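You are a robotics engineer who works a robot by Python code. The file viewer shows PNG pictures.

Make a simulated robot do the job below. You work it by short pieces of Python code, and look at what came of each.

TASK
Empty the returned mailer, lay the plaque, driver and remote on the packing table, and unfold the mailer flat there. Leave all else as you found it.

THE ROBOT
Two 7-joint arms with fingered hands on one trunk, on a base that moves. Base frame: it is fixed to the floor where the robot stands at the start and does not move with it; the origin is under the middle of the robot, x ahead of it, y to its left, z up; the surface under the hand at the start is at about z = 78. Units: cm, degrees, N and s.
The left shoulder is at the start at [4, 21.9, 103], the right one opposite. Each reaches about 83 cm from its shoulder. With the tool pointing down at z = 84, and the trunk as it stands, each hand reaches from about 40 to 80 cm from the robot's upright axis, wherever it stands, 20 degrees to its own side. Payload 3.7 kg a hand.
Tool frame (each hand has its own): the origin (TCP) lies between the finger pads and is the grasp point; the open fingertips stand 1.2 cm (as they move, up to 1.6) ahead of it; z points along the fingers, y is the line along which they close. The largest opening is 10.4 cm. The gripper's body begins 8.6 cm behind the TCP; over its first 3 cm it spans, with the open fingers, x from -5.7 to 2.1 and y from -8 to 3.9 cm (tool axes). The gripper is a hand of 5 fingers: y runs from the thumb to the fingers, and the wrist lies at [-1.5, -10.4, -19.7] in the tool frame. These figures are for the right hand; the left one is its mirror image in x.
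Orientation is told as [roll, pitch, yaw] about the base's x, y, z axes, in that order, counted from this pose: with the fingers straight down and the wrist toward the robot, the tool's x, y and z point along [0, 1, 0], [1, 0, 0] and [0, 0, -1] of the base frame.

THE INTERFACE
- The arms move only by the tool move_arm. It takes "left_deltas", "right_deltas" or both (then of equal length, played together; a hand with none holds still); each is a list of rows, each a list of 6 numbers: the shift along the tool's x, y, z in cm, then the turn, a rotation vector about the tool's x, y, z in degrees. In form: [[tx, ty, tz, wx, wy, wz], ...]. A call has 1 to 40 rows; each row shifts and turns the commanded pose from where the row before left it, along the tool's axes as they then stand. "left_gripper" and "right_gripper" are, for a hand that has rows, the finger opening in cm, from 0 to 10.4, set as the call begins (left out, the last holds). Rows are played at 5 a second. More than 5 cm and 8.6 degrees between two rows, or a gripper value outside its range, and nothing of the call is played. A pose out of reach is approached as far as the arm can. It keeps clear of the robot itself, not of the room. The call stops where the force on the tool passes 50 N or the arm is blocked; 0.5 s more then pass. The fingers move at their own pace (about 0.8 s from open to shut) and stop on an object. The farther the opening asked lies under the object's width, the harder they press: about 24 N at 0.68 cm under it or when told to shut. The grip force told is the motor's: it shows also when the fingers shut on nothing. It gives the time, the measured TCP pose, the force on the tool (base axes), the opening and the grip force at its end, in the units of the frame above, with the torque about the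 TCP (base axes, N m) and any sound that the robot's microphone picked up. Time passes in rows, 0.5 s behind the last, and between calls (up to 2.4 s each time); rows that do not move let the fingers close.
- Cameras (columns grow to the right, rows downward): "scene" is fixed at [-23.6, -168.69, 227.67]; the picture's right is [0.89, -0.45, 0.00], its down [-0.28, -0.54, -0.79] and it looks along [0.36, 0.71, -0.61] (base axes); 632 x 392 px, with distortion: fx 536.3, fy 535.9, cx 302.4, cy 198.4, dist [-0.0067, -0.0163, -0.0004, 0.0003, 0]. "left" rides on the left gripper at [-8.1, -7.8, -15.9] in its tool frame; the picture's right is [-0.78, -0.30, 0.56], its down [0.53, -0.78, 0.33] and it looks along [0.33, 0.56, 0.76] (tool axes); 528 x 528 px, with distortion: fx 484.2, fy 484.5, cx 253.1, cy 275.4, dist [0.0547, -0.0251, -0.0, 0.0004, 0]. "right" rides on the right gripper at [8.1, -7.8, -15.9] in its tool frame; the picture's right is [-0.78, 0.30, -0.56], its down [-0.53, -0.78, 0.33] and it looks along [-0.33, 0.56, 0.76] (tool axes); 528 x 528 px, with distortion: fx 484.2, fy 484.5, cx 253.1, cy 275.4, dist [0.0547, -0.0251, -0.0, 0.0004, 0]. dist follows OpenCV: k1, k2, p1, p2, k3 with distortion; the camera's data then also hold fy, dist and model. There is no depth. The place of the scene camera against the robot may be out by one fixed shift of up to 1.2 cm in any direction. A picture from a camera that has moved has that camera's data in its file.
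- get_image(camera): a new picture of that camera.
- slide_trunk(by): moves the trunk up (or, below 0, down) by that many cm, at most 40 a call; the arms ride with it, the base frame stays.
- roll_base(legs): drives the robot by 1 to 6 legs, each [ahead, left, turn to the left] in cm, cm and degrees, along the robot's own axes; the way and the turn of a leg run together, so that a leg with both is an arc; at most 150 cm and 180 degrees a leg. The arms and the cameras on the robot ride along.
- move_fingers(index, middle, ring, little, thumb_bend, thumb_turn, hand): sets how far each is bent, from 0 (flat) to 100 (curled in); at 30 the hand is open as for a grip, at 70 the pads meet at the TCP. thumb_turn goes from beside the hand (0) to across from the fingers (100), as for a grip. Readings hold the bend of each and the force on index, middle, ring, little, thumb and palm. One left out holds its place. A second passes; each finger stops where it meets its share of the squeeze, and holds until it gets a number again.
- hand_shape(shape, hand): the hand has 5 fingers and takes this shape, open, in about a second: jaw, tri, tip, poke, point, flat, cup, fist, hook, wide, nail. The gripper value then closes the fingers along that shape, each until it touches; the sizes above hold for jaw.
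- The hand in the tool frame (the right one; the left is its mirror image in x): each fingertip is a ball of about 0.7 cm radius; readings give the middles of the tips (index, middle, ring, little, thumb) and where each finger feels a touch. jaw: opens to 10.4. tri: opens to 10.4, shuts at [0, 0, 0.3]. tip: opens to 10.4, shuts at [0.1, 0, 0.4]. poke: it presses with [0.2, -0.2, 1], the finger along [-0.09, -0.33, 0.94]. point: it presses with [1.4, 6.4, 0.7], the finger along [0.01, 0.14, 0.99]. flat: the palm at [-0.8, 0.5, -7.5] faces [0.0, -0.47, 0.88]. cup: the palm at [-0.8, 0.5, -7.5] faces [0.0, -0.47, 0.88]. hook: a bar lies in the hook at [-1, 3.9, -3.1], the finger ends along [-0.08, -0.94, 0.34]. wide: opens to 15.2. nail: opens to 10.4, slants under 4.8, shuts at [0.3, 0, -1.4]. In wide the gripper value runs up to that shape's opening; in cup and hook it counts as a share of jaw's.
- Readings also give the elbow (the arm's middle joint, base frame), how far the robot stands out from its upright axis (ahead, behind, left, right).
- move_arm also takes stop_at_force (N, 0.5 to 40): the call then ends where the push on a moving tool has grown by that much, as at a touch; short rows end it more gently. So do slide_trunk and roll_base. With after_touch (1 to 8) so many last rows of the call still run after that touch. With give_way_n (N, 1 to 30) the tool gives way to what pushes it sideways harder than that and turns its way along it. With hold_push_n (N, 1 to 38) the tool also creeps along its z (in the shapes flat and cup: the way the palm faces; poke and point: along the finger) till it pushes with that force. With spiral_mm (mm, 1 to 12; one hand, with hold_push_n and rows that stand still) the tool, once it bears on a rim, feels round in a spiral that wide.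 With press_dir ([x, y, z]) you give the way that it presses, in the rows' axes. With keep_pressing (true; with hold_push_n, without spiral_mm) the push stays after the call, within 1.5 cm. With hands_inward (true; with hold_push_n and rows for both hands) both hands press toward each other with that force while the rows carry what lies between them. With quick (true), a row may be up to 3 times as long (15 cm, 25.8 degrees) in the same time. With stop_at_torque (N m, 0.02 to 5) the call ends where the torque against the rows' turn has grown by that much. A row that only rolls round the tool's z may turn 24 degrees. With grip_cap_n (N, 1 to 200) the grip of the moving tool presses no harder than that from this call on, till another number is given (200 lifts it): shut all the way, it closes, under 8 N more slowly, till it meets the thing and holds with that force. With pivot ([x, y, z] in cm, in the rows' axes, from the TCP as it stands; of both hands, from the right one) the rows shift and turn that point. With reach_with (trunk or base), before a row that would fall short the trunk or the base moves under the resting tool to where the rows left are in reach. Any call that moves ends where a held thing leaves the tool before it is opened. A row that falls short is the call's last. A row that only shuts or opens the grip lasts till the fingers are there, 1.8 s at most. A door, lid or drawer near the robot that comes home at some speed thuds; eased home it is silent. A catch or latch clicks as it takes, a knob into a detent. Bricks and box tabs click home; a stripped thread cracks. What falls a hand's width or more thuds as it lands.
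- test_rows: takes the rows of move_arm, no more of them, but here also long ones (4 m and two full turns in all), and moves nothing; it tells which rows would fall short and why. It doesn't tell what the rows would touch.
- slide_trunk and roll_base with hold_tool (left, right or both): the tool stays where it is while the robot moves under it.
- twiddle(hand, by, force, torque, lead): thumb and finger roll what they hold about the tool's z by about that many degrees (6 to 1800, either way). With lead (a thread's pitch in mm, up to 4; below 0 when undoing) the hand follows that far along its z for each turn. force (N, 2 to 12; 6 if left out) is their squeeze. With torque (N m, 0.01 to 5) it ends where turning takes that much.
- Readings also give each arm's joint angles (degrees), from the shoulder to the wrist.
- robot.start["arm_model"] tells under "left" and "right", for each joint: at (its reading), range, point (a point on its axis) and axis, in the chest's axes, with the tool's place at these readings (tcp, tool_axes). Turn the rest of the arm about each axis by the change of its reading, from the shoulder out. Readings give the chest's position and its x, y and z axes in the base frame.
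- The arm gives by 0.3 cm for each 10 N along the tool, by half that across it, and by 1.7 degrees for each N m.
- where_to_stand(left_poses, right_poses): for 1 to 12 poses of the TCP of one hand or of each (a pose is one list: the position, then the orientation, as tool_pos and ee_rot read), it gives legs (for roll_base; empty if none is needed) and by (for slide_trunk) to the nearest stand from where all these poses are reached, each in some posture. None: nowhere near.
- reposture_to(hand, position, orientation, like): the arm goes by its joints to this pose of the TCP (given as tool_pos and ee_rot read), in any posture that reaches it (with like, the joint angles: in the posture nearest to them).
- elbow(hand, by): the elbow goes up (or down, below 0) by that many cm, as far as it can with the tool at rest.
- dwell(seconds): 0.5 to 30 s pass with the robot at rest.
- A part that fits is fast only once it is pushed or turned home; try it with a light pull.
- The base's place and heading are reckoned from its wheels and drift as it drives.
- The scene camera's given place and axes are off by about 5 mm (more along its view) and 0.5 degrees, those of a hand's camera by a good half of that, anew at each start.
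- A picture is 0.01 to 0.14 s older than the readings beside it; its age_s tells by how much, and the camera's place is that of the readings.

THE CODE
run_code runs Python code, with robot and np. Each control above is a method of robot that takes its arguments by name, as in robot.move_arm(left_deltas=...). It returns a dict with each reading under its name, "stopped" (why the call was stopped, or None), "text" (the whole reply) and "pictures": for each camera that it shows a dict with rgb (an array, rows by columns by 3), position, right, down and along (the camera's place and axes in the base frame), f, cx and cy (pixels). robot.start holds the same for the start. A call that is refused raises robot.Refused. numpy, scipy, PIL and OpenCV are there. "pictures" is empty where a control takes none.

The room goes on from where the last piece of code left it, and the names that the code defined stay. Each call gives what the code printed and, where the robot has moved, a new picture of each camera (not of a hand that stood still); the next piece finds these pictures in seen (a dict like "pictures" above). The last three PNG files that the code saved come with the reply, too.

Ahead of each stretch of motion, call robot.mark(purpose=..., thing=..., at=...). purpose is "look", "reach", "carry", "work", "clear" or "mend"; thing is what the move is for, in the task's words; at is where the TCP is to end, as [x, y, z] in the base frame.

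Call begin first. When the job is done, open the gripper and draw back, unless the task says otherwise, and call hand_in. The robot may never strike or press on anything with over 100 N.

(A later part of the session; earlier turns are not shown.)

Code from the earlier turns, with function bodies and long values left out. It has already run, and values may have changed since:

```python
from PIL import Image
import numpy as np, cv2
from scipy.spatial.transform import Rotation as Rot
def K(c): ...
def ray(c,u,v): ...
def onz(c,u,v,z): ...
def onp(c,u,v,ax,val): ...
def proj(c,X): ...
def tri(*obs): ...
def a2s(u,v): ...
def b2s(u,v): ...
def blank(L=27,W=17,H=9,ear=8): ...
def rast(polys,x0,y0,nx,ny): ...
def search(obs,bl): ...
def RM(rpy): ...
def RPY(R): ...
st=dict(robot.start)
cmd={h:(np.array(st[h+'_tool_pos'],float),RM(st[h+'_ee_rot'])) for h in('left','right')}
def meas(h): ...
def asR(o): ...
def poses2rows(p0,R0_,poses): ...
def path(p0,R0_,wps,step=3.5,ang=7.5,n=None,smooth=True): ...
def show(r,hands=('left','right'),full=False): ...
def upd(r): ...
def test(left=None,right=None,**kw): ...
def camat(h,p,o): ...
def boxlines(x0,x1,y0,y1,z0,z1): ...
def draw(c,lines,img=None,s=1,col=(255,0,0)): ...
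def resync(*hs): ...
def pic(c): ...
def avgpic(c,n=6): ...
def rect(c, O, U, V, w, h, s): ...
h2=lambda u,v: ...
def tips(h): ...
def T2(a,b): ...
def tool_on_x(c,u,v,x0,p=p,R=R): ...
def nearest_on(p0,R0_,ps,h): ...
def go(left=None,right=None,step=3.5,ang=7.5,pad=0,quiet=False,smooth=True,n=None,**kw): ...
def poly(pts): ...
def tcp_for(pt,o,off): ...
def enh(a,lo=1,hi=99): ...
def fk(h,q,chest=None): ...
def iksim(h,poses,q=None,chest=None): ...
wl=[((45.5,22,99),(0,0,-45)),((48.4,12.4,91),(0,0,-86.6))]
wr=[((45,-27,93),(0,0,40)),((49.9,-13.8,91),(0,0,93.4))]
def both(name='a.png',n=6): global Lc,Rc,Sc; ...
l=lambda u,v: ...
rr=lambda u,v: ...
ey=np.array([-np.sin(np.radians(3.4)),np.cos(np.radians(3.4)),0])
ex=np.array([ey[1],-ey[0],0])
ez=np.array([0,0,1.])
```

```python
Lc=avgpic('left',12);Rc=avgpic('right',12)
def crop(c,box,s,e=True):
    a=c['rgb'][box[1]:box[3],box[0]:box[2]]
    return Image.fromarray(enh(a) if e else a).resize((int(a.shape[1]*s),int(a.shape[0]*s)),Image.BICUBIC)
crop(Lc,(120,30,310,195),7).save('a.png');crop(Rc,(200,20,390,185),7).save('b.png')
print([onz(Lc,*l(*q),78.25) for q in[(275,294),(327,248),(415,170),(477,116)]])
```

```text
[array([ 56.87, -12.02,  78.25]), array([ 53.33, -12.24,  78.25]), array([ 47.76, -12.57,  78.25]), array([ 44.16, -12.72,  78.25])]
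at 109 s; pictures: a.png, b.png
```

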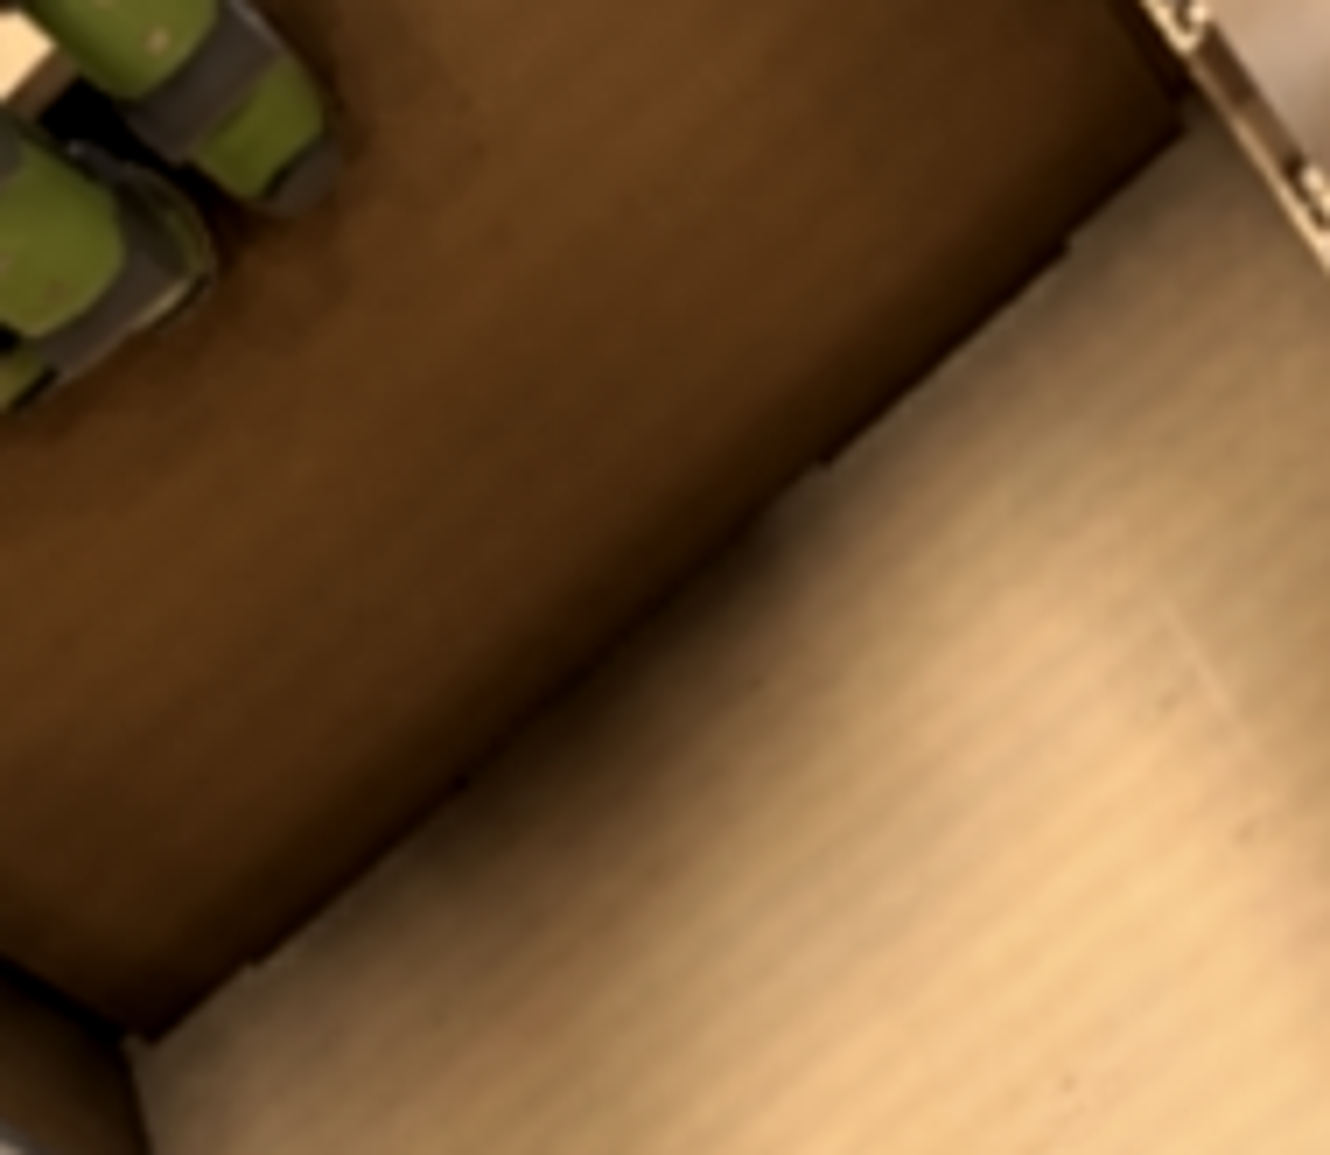

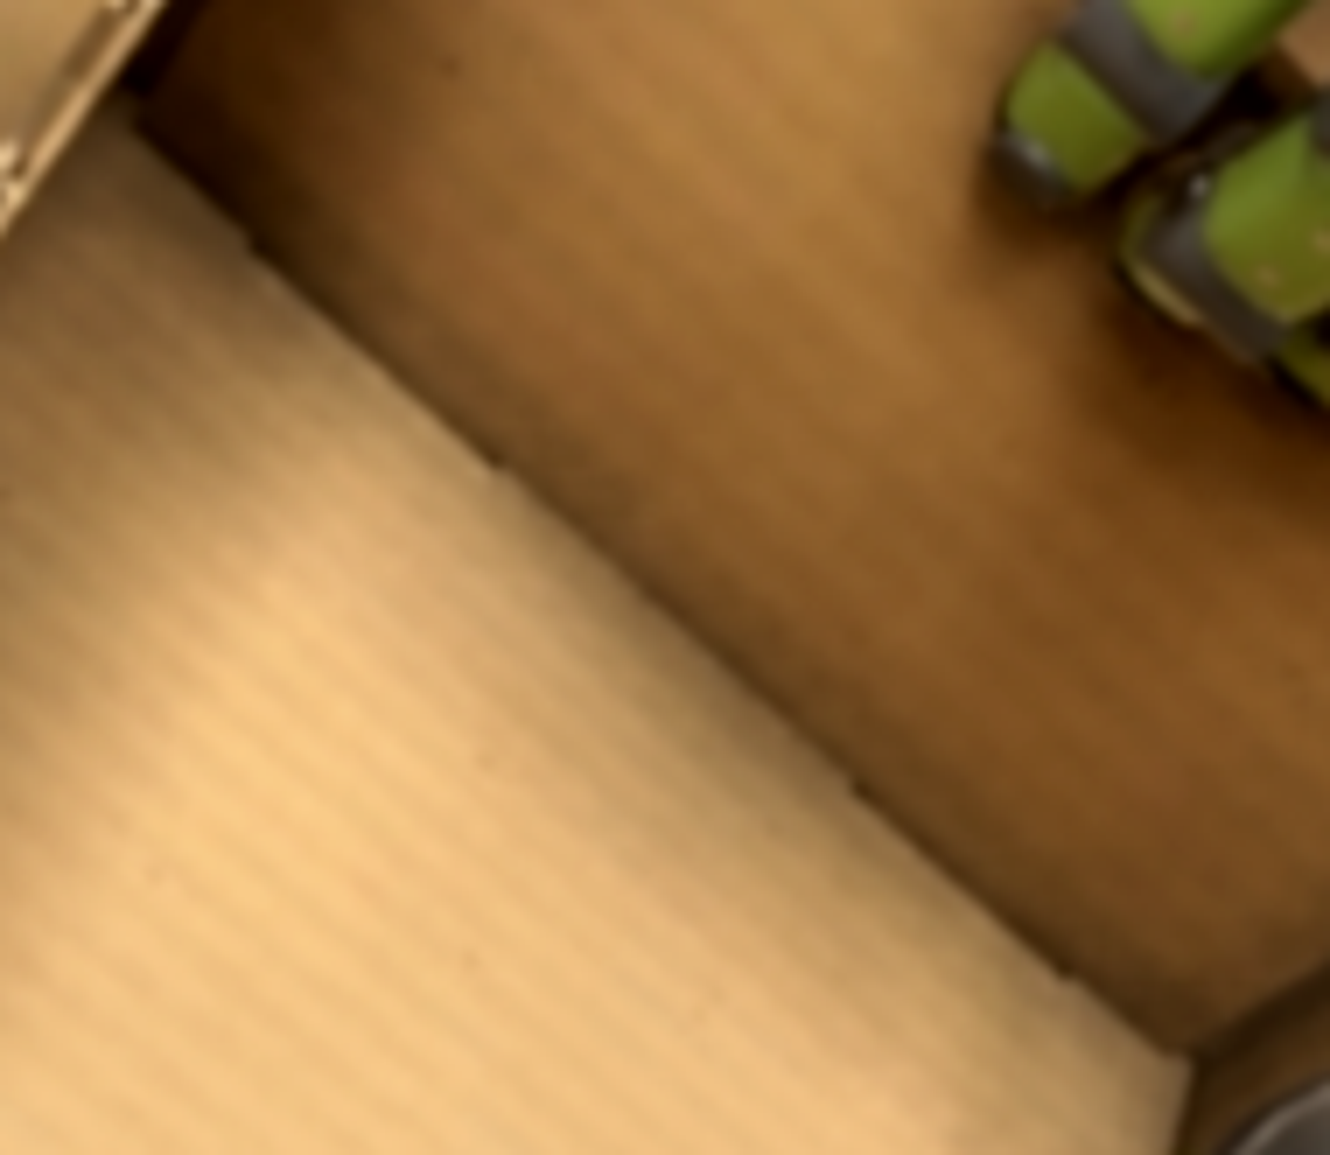

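```python
def rotw(h,axis,deg,piv=None,dp=(0,0,0)):
    p,R=cmd[h];Q=Rot.from_rotvec(np.array(axis,float)/np.linalg.norm(axis)*np.radians(deg)).as_matrix()
    piv=p if piv is None else np.array(piv,float)
    return (piv+Q@(p-piv)+np.array(dp,float),Q@R)
L21,R21=Lc,Rc
print(st['stands out'])
pl=cmd['left'][0]-0.35*ez;pr=cmd['right'][0]-0.35*ez
r=go(left=[rotw('left',ex,-20,pl)],right=[rotw('right',ex,20,pr)],ang=2.5,left_gripper=0,right_gripper=0,grip_cap_n=24,stop_at_force=15)
print(st['stands out'])
both()
```

```text
[61.1, 32.8, 43.6, 37.6]
t 111.2 stopped None
left pos [48.41, 13.14, 86.31] rot [-0.3, -19.8, -87.4] F [-1.4, -4.5, 1.3] T [0.22, -0.09, -0.35] open 0.13 grip 24.0 ff [14.4, 7.4, 5.3, 5.7, 27.6, 0.0]
   q [41.2, 27.6, -9.1, 58.9, 84.6, -98.7, -84.4] elbow [19.84, 25.36, 98.52]
right pos [49.66, -13.25, 86.17] rot [-0.5, -19.4, 93.9] F [0.3, 4.7, 0.6] T [-0.23, -0.1, 0.37] open 0.22 grip 24.1 ff [15.6, 7.1, 6.4, 6.1, 27.4, 0.0]
   q [55.2, 20.0, -53.1, 60.2, 104.0, -70.0, -74.8] elbow [25.34, -42.08, 102.13]
    left_touch: [[-0.61, 0.57, 0.39], [1.14, 0.59, 0.31], [2.66, 0.71, -0.16], [4.6, 0.64, -0.48], [-0.17, -0.51, 0.4]] | right_touch: [[0.09, 0.66, 0.23], [-1.02, 0.58, 0.35], [-2.89, 0.65, -0.08], [-4.7, 0.57, -0.61], [-0.07, -0.51, 0.43]] | left joints allow a turn about the tool's z of: [80.0, -160.0] | right joints allow a turn about the tool's z of: [220.0, -40.0]
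[61.0, 32.9, 46.0, 39.1]
at 111 s; pictures: scene, right, left, a.png
```

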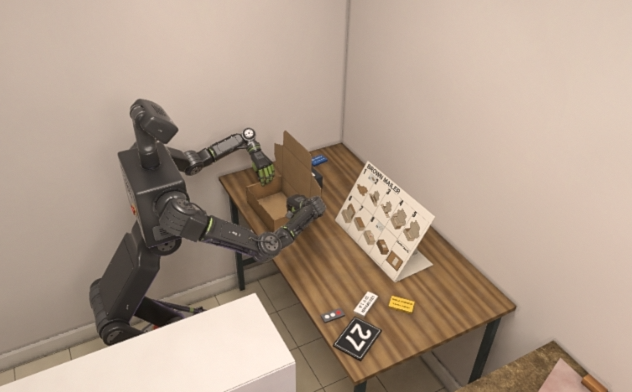

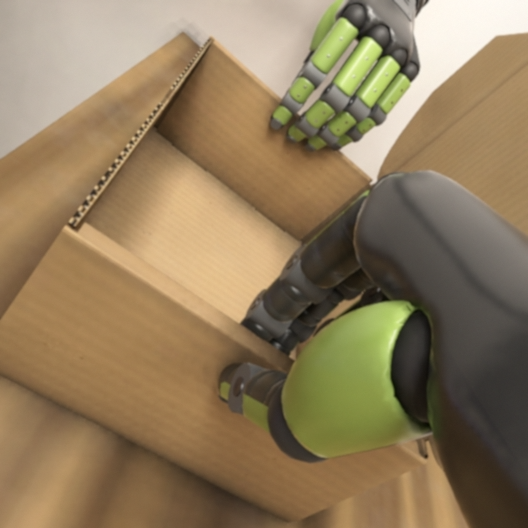

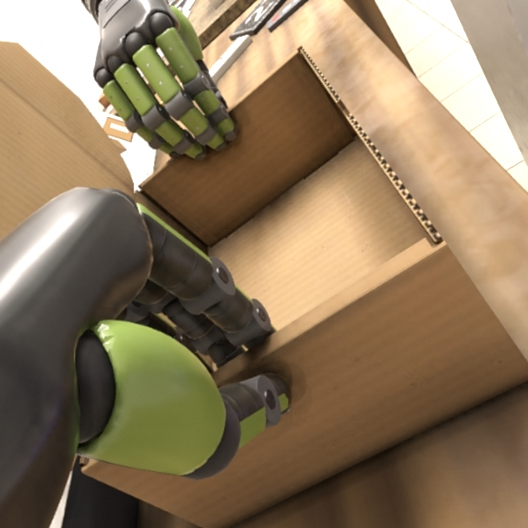

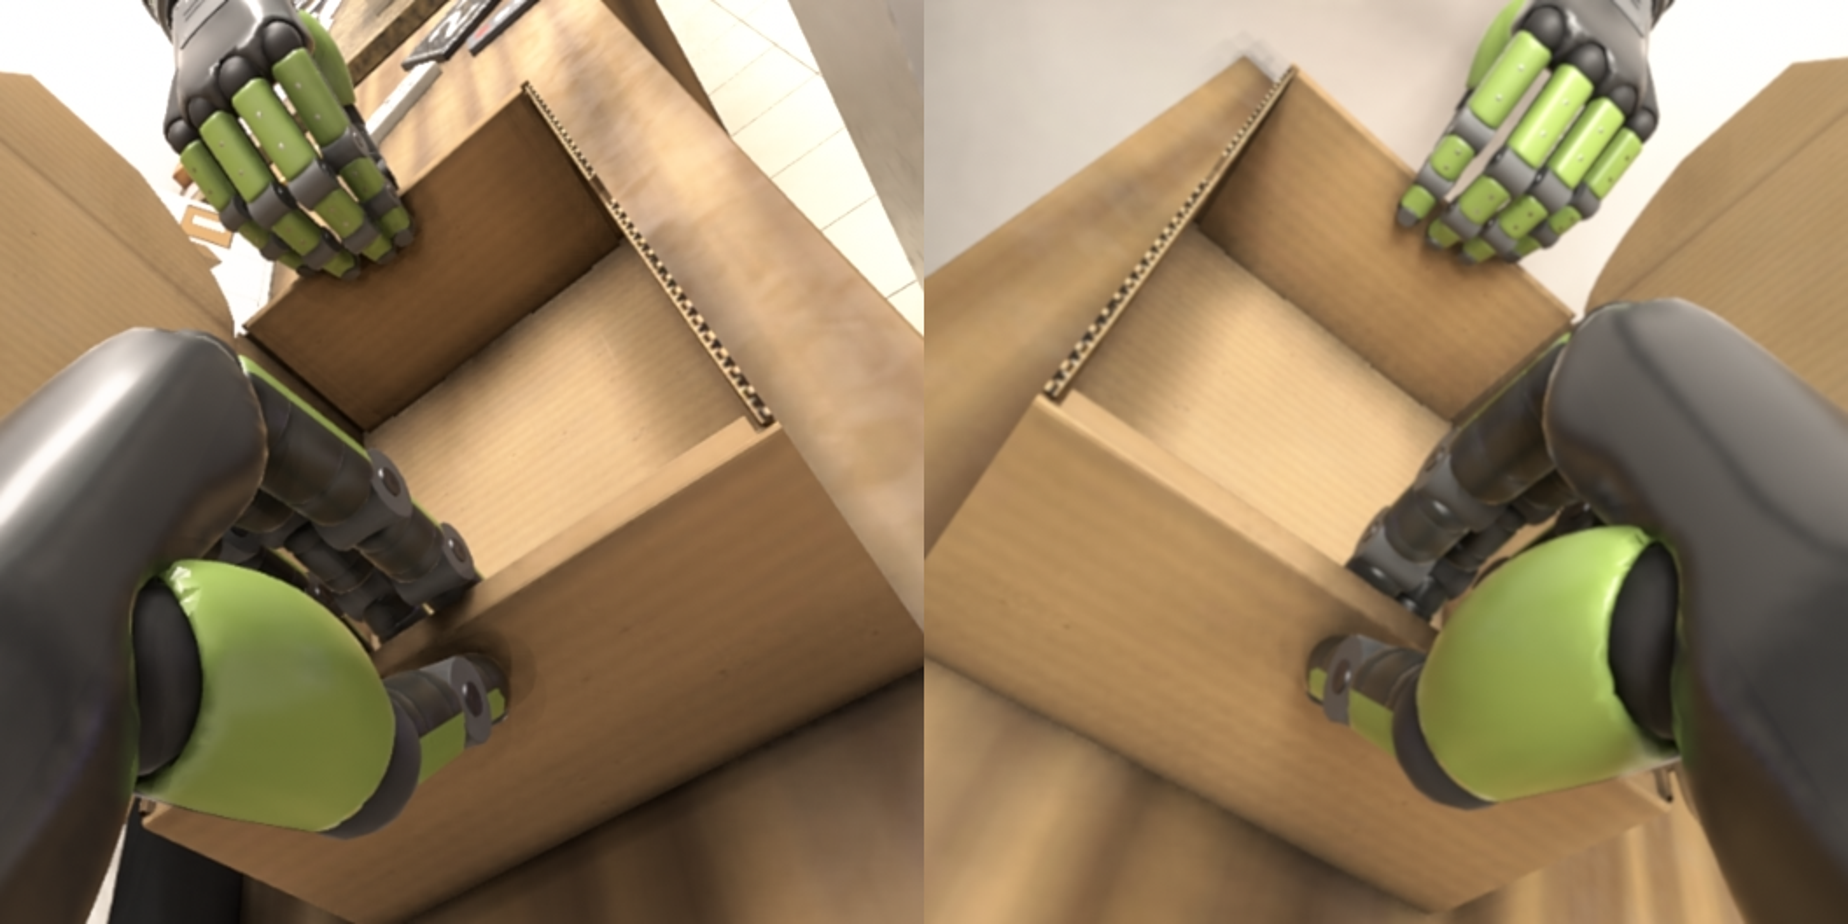

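```python
Lc=avgpic('left',12);Rc=avgpic('right',12)
A=np.hstack([np.array(crop(Lc,(400,210,470,280),12,False)),np.array(crop(Rc,(45,195,115,265),12,False))])
Image.fromarray(A).save('a.png')
crop(Lc,(120,90,370,270),6).save('b.png')
A=np.hstack([np.array(crop(Lc,(270,25,340,95),12,False)),np.array(crop(Rc,(170,20,240,90),12,False))])
Image.fromarray(A).save('c.png')
```

```text
at 111 s; pictures: a.png, b.png, c.png
```

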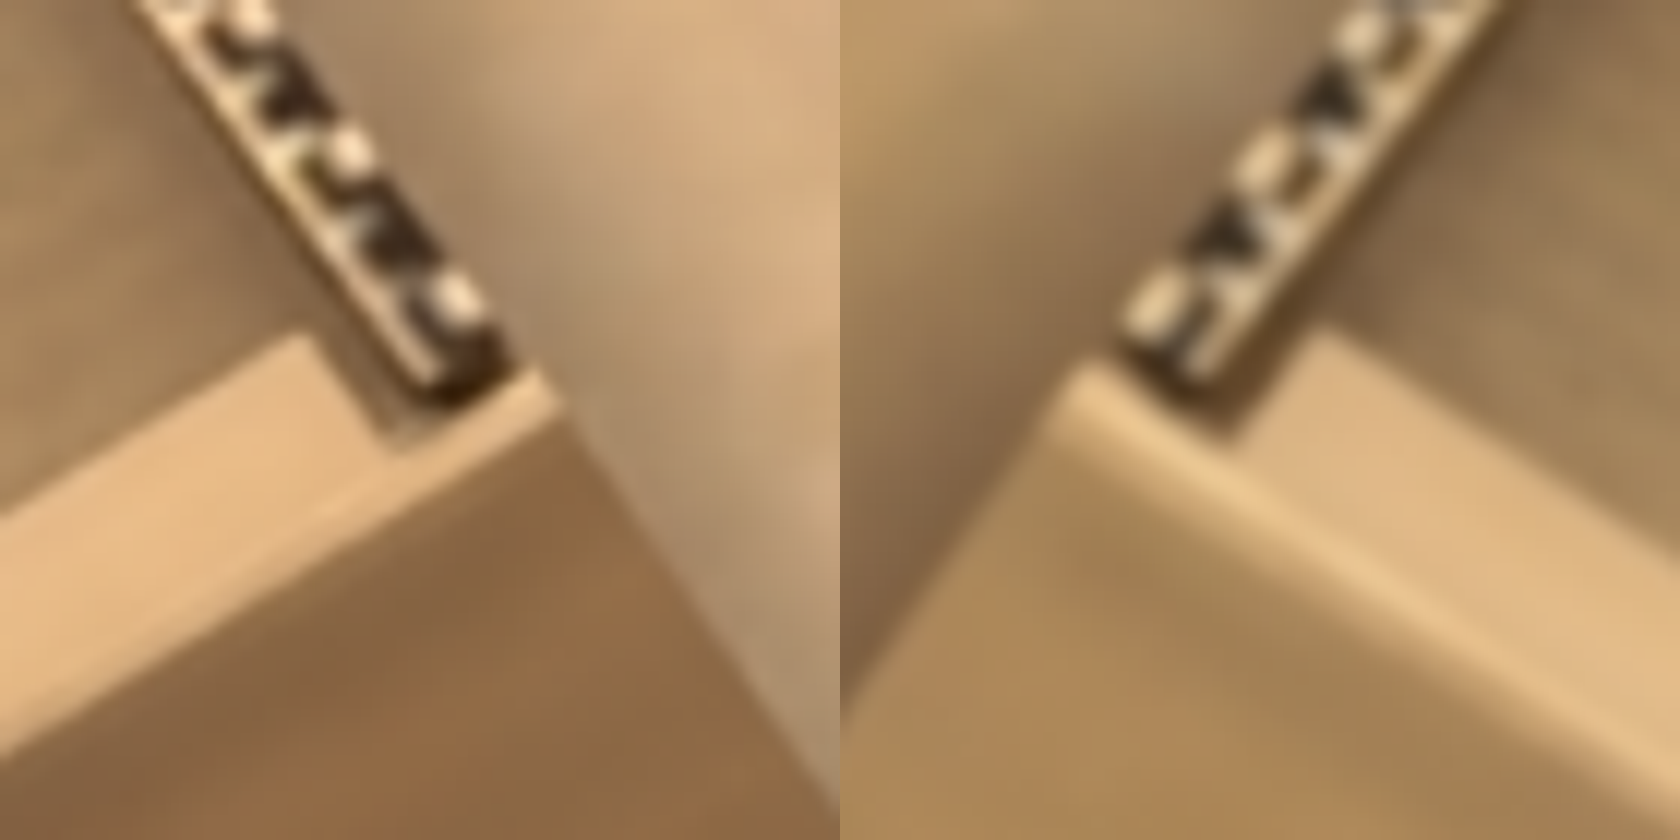

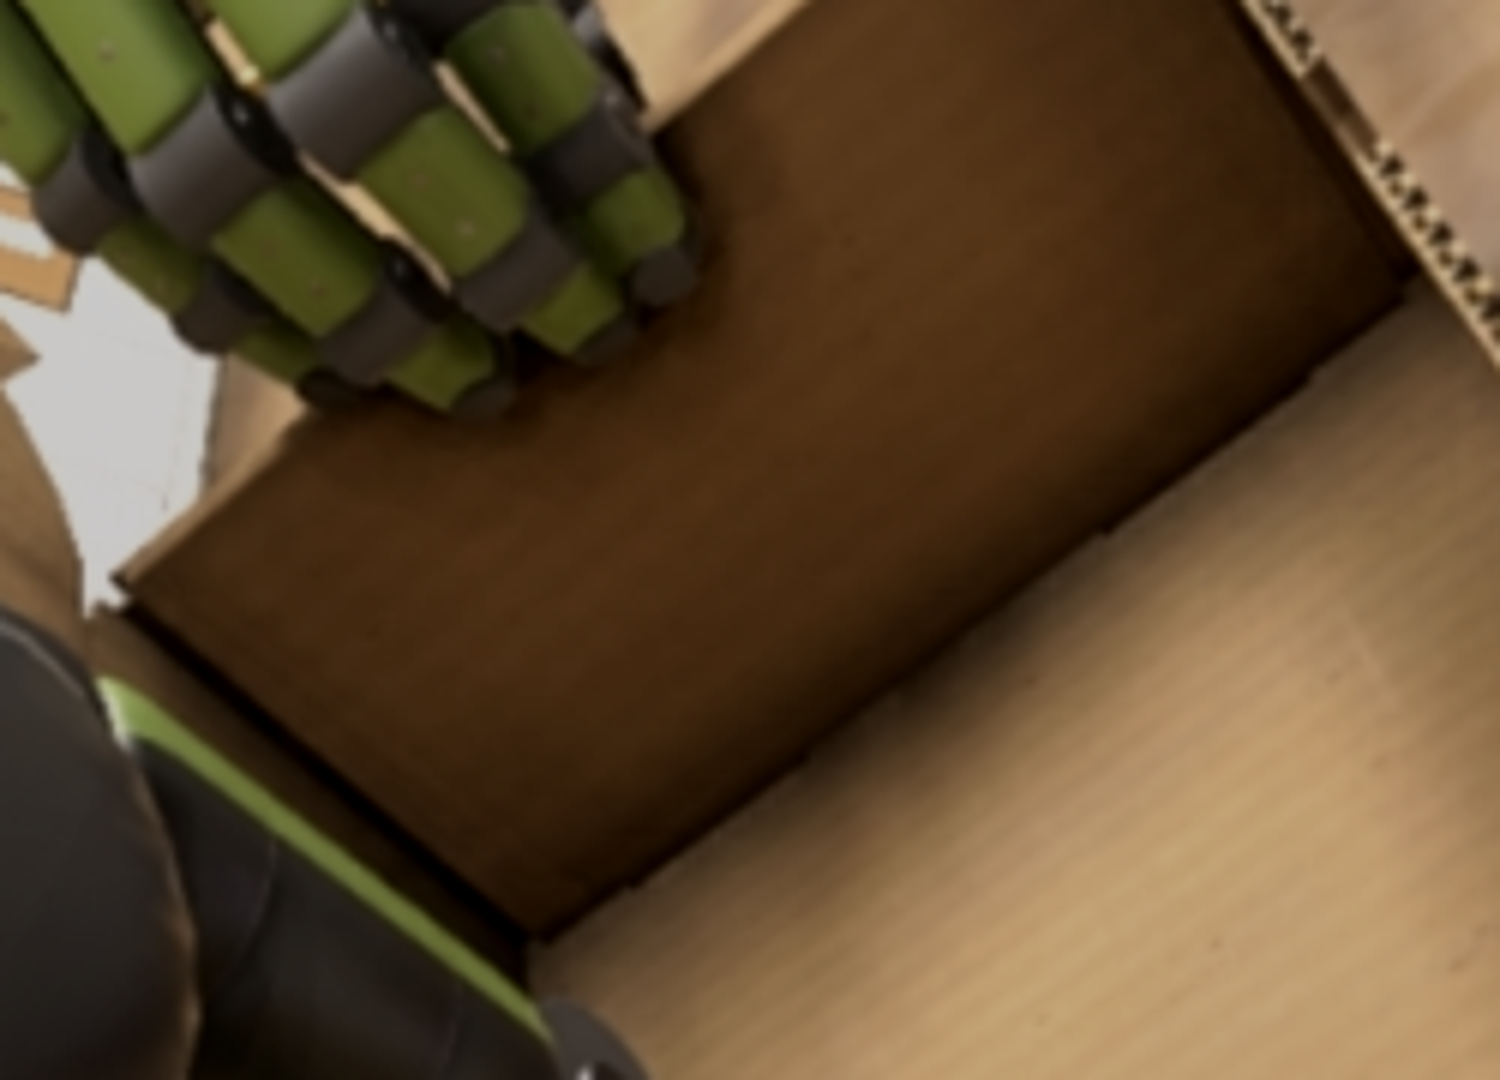

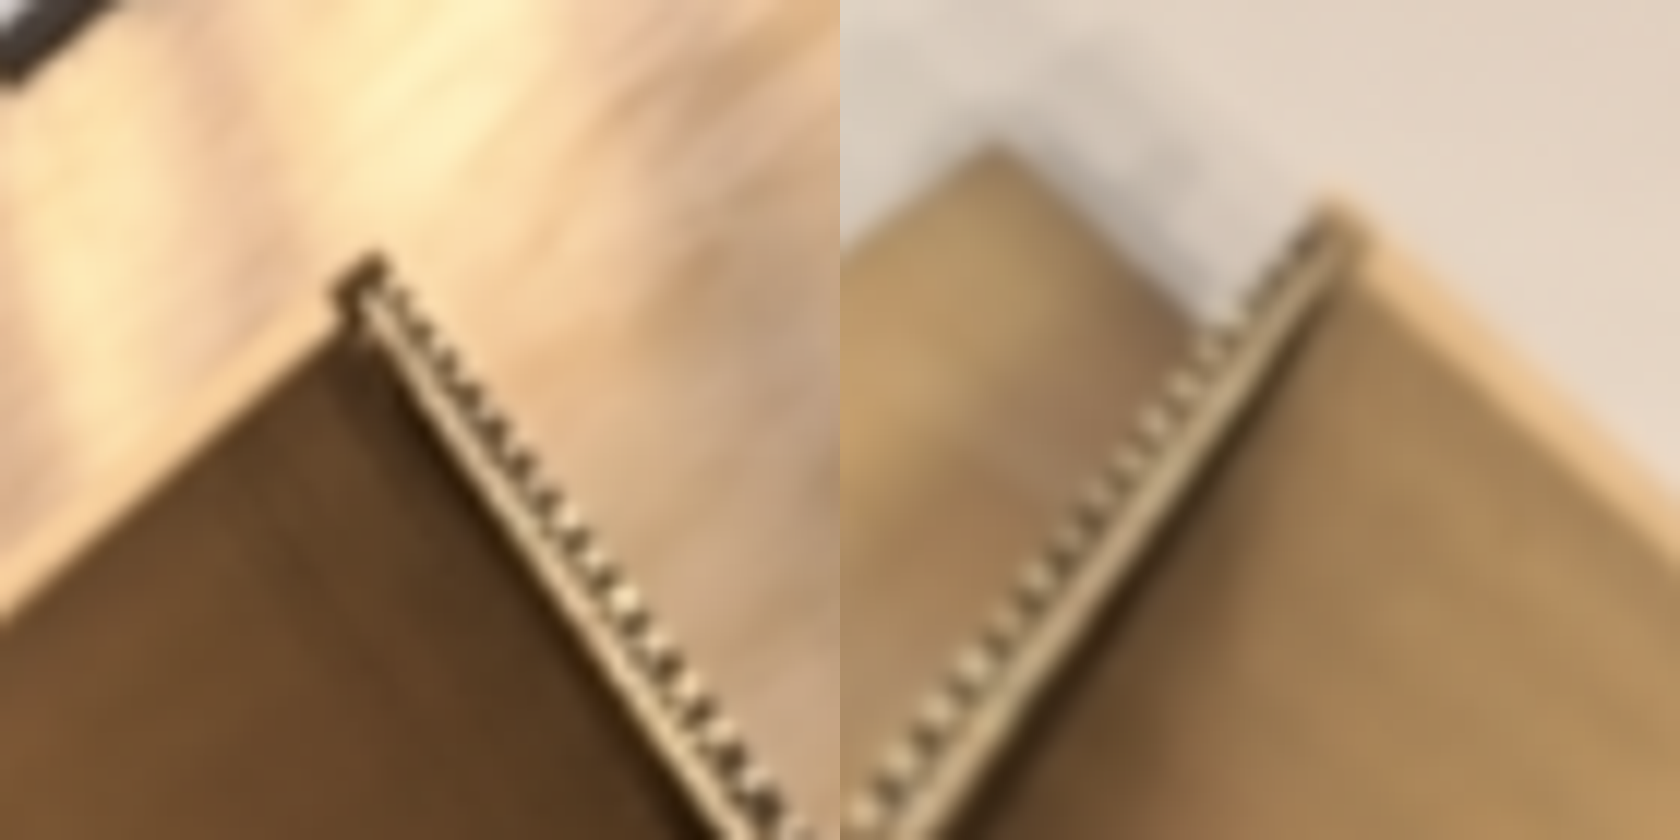

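```python
r=go(left=[(cmd['left'][0]-0.15*ey,None)],right=[(cmd['right'][0]+0.15*ey,None)],left_gripper=3.0,right_gripper=3.0,grip_cap_n=200,pad=2,quiet=True)
r=go(left=[((48.55,13.6,87.15),(0,0,-86.6))],right=[((49.75,-13.7,87.25),(0,0,93.4))],ang=5)
both('b.png')
print(tips('left'),tips('right'))
Image.fromarray(np.hstack([enh(Lc['rgb'][30:220,80:340]),enh(Rc['rgb'][20:210,170:430])])).resize((1820,665),Image.BICUBIC).save('a.png')
```

```text
t 113.6 stopped None
left pos [48.62, 13.77, 87.12] rot [-0.1, 0.0, -86.8] F [0.4, 0.4, -0.3] T [0.02, 0.02, 0.06] open 2.79 grip 0.1 ff [0.0, 0.0, 0.0, 0.0, 0.0, 0.0]
   q [43.9, 29.3, -18.0, 70.6, 72.3, -99.2, -72.1] elbow [20.65, 25.71, 99.65]
right pos [50.03, -13.67, 87.07] rot [-0.1, 0.0, 93.3] F [0.1, -0.2, 0.2] T [0.02, 0.04, -0.02] open 3.06 grip 0.0 ff [0.1, 0.1, 0.1, 0.0, 0.0, 0.0]
   q [63.9, 18.1, -63.0, 64.6, 90.3, -73.1, -57.7] elbow [27.81, -41.23, 105.71]
    left joints allow a turn about the tool's z of: [100.0, -190.0] | right joints allow a turn about the tool's z of: [200.0, -40.0]
[[48.15 11.5  86.75]
 [49.8  11.66 86.7 ]
 [51.51 11.76 87.07]
 [52.91 11.55 88.26]
 [48.46 16.03 86.83]] [[ 49.32 -11.52  86.68]
 [ 51.06 -11.41  86.64]
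 [ 52.71 -11.2   87.1 ]
 [ 54.19 -10.97  88.35]
 [ 50.16 -15.96  86.71]]
at 114 s; pictures: scene, right, left, b.png, a.png
```

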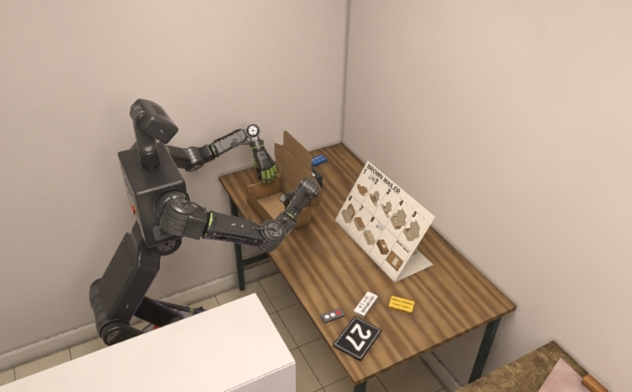

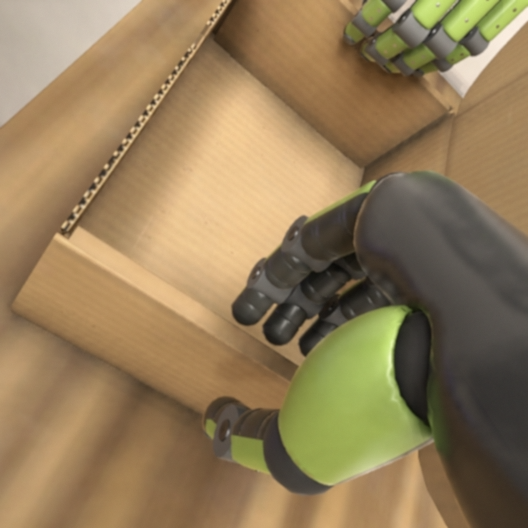

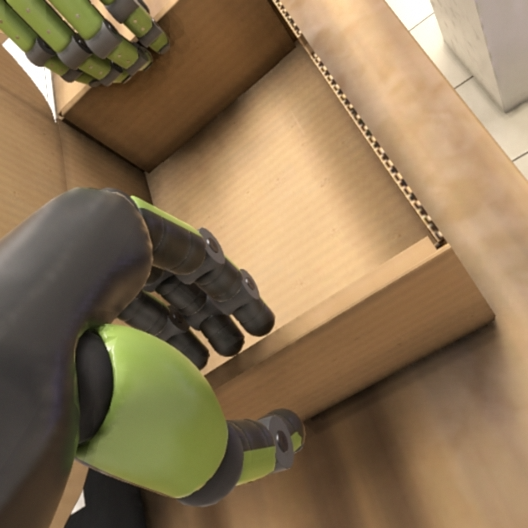

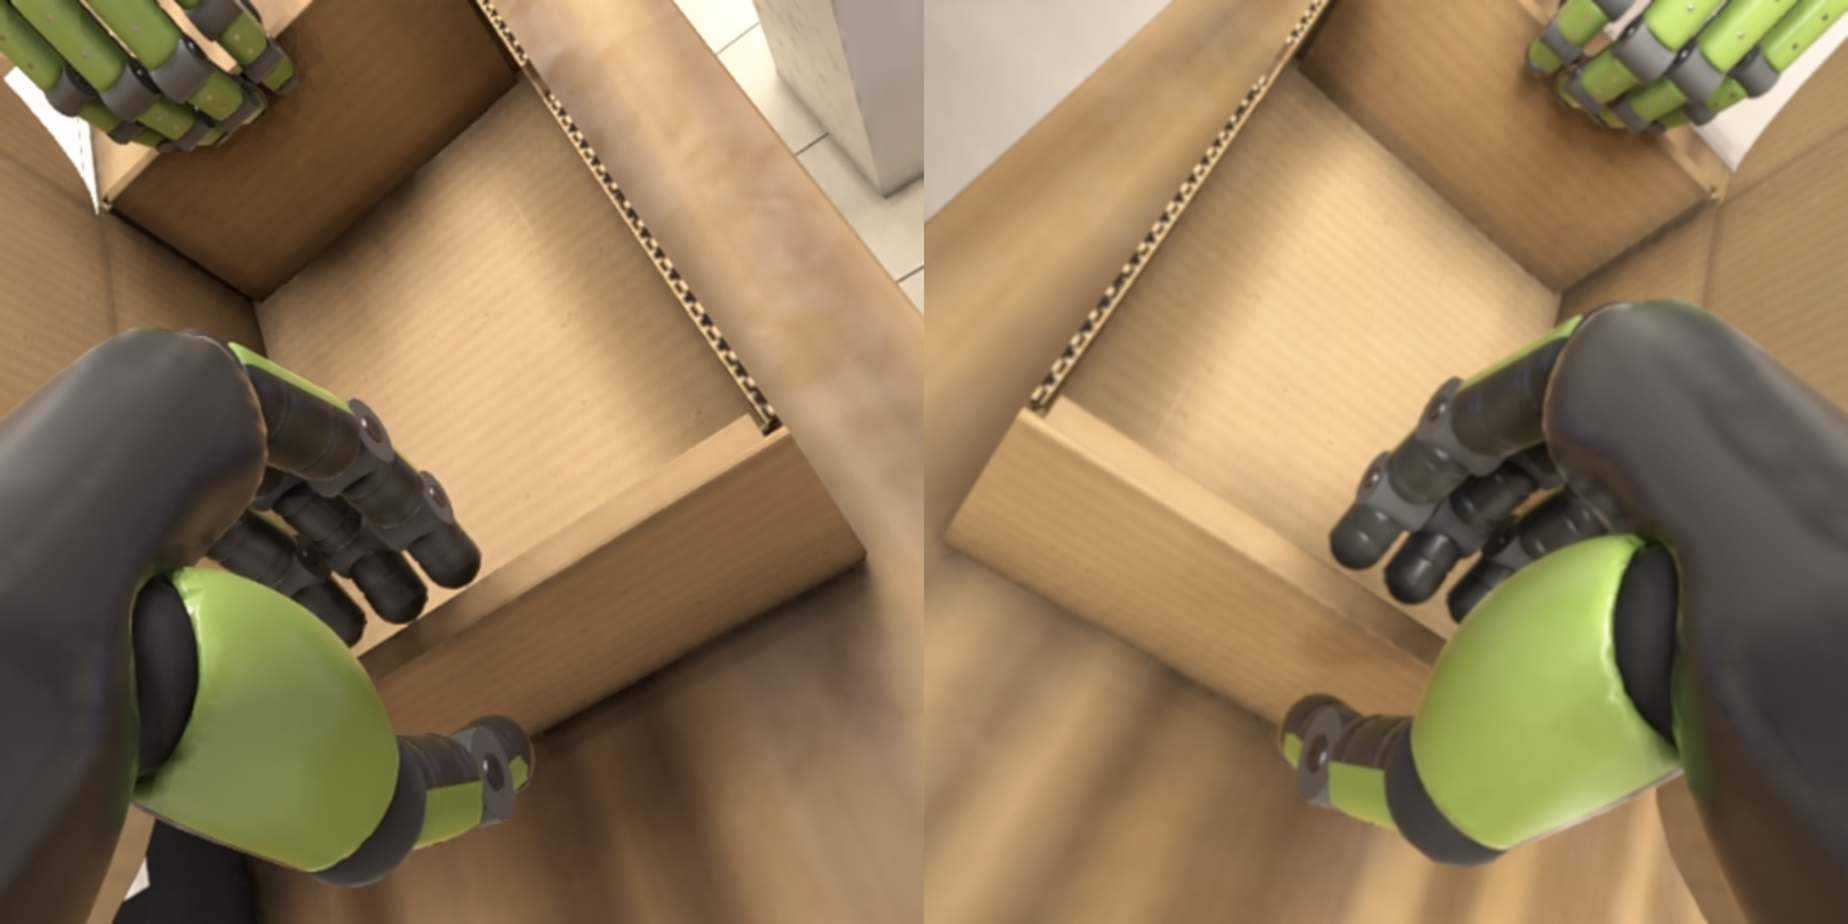

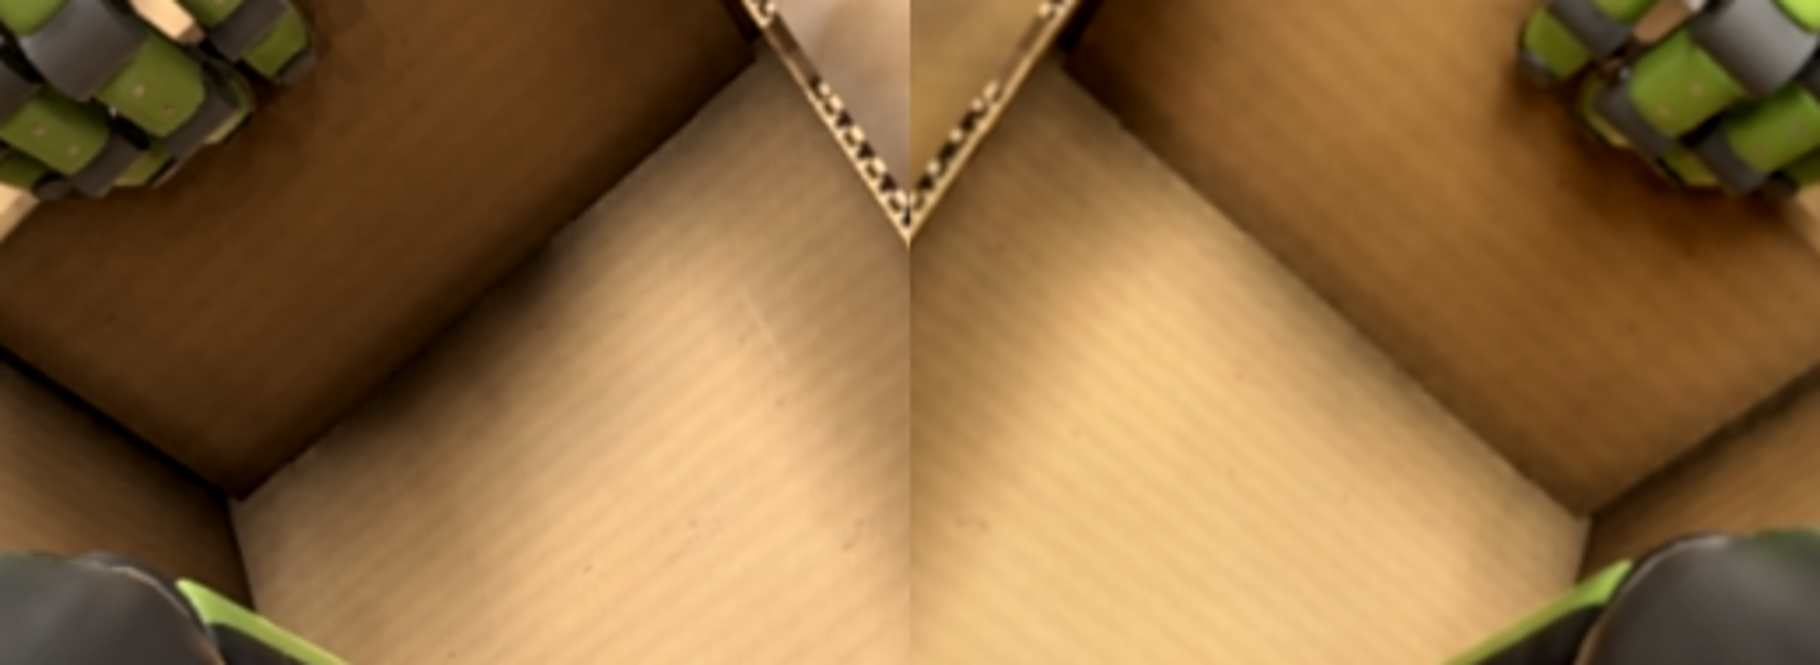

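```python
def spread(d,**kw):
    return go(left=[(cmd['left'][0]+d*ey,None)],right=[(cmd['right'][0]-d*ey,None)],step=0.15,**kw)
def slots(name='a.png'):
    Image.fromarray(np.hstack([enh(Lc['rgb'][20:230,50:340]),enh(Rc['rgb'][10:220,170:460])])).resize((1740,630),Image.BICUBIC).save(name)
r=spread(0.85,stop_at_force=30,pad=2)
both('b.png');slots()
```

```text
t 115.7 stopped None
left pos [48.36, 14.47, 87.14] rot [-0.1, -0.3, -86.9] F [-0.7, -5.6, 0.2] T [-0.01, -0.04, -0.01] open 2.91 grip 0.0 ff [2.5, 2.5, 0.5, 0.0, 0.1, 0.1]
   q [43.7, 30.0, -17.5, 70.3, 72.9, -99.4, -73.0] elbow [20.34, 26.25, 99.64]
right pos [49.96, -14.23, 87.01] rot [0.0, -0.1, 93.5] F [-0.1, 5.5, 0.3] T [0.05, 0.02, 0.04] open 3.26 grip 0.1 ff [2.2, 2.2, 0.6, 0.0, 0.1, 0.0]
   q [64.3, 19.3, -64.1, 64.9, 92.0, -72.5, -58.5] elbow [27.78, -41.63, 106.18]
    left_touch: [[-0.66, 1.8, 0.4], [1.09, 1.75, 0.4], [2.76, 1.77, 0.31], -, -] | right_touch: [[0.59, 1.85, 0.47], [-1.17, 1.83, 0.35], [-2.79, 1.8, 0.28], -, -] | left joints allow a turn about the tool's z of: [100.0, -190.0] | right joints allow a turn about the tool's z of: [200.0, -40.0]
at 116 s; pictures: scene, right, left, b.png, a.png
```

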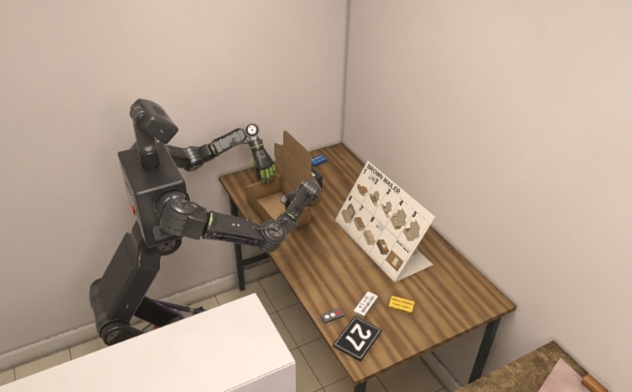

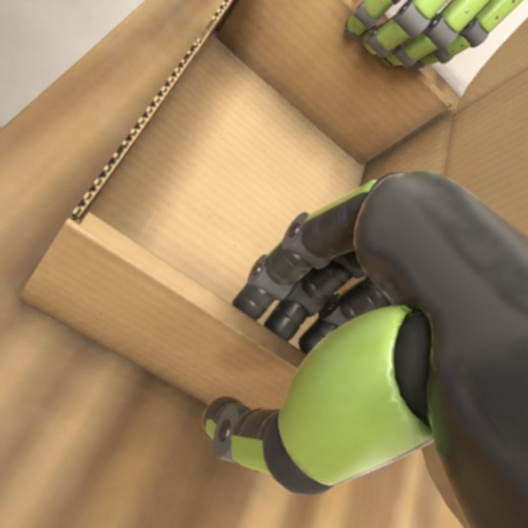

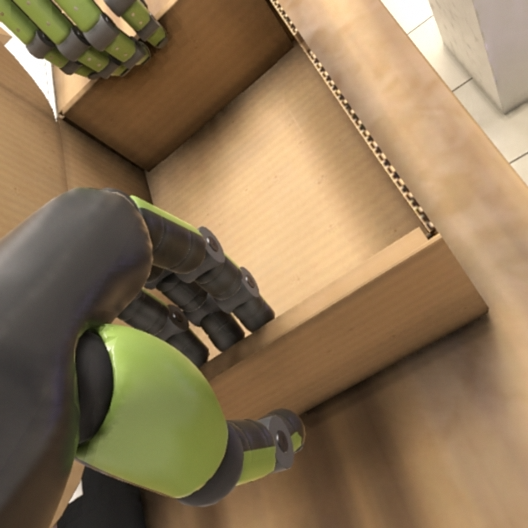

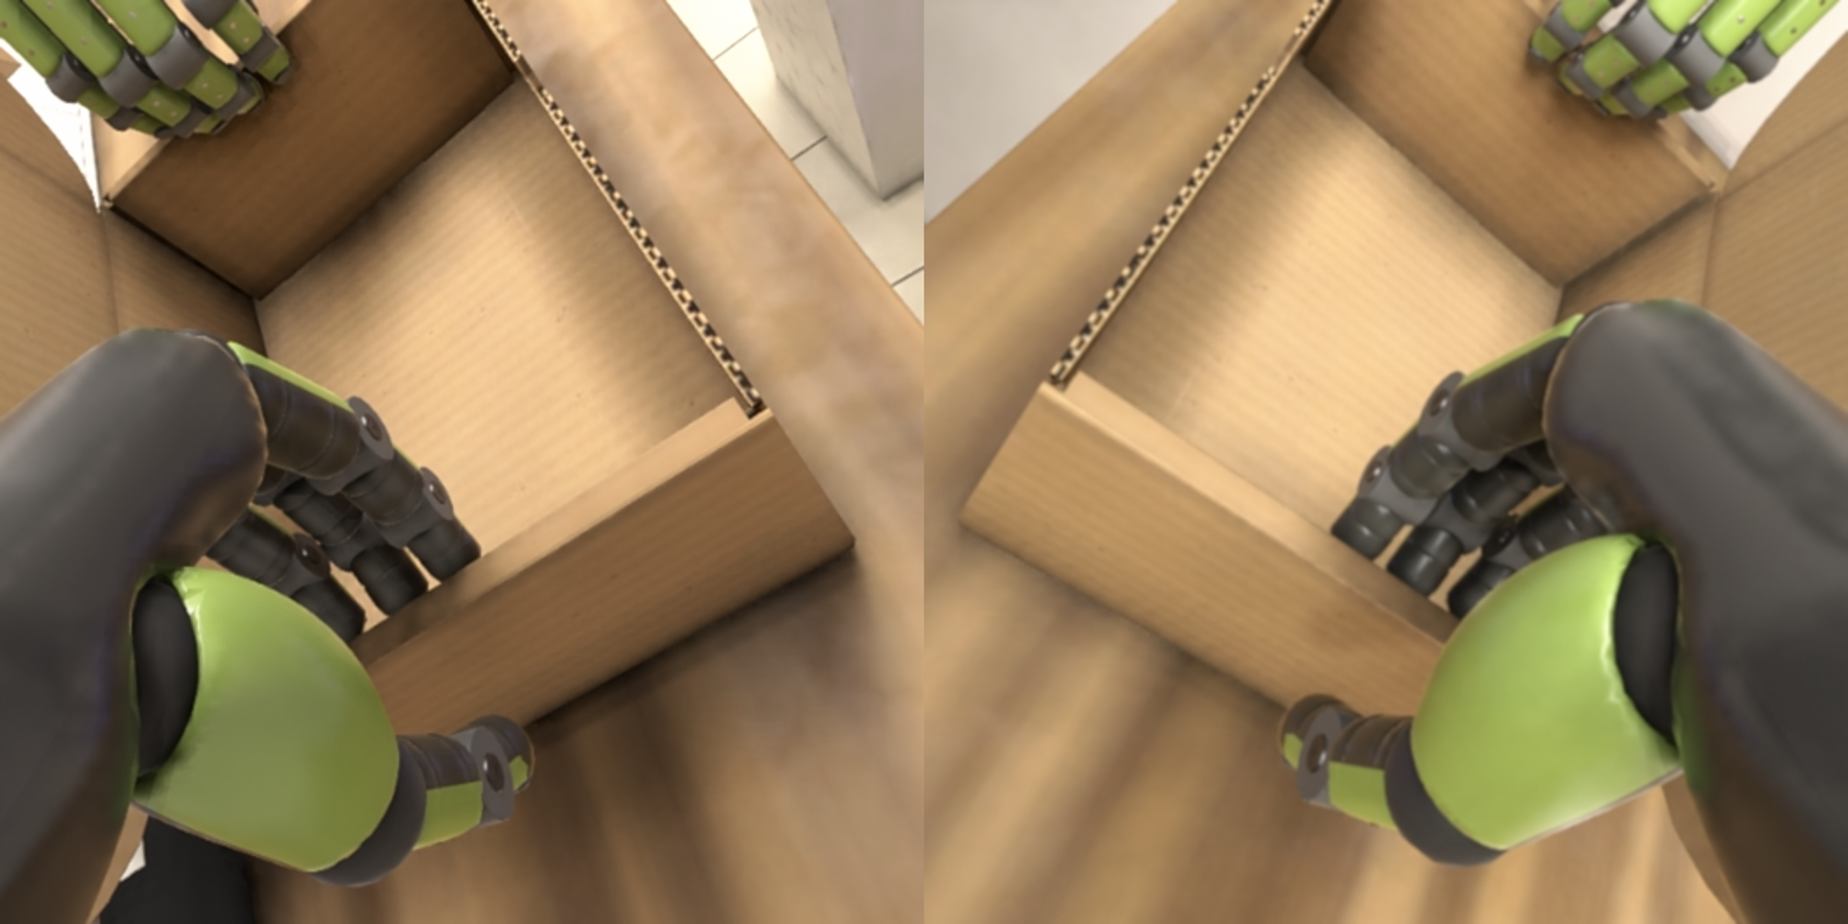

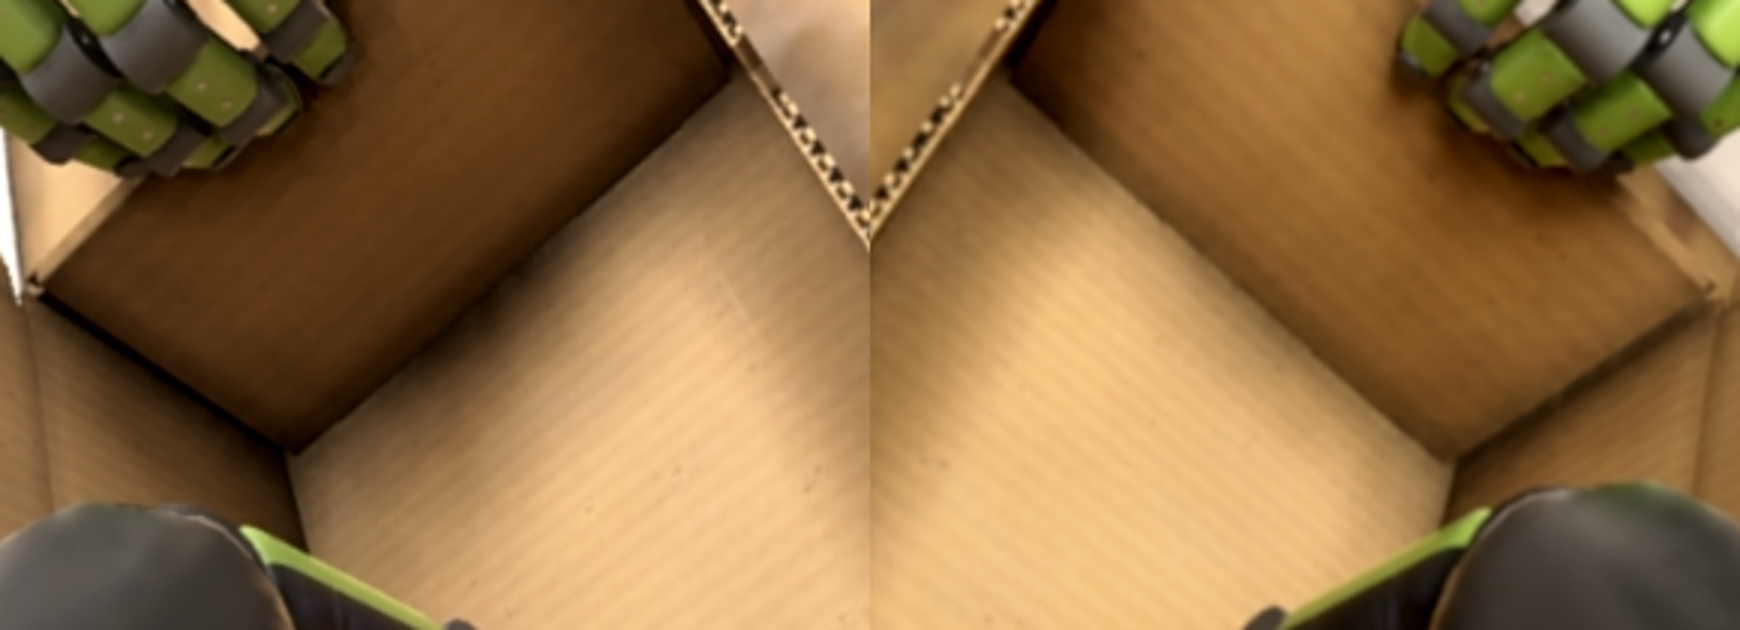

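```python
r=spread(0.75,stop_at_force=22,pad=2)
both('b.png');slots()
```

```text
t 117.6 stopped None
left pos [48.41, 14.62, 87.12] rot [0.0, -0.7, -87.4] F [0.8, -17.1, -0.6] T [-0.05, -0.06, -0.09] open 2.91 grip 0.1 ff [7.5, 7.3, 2.6, 0.0, 0.0, 0.0]
   q [43.9, 30.2, -17.4, 69.6, 73.5, -99.6, -74.0] elbow [20.74, 26.25, 99.99]
right pos [49.74, -14.36, 87.18] rot [-0.1, -0.8, 93.8] F [0.1, 16.8, -0.4] T [0.06, 0.02, 0.1] open 3.16 grip 0.0 ff [7.9, 7.0, 2.3, 0.0, 0.0, 0.0]
   q [64.1, 19.7, -63.8, 65.3, 92.5, -72.7, -58.9] elbow [27.88, -42.04, 106.22]
    left_touch: [[-0.68, 1.97, 0.46], [1.18, 2.01, 0.57], [2.66, 1.9, 0.32], -, -] | right_touch: [[0.51, 2.05, 0.43], [-1.09, 1.96, 0.55], [-2.82, 1.88, 0.23], -, -] | left joints allow a turn about the tool's z of: [100.0, -200.0] | right joints allow a turn about the tool's z of: [210.0, -40.0]
at 118 s; pictures: scene, b.png, a.png
```

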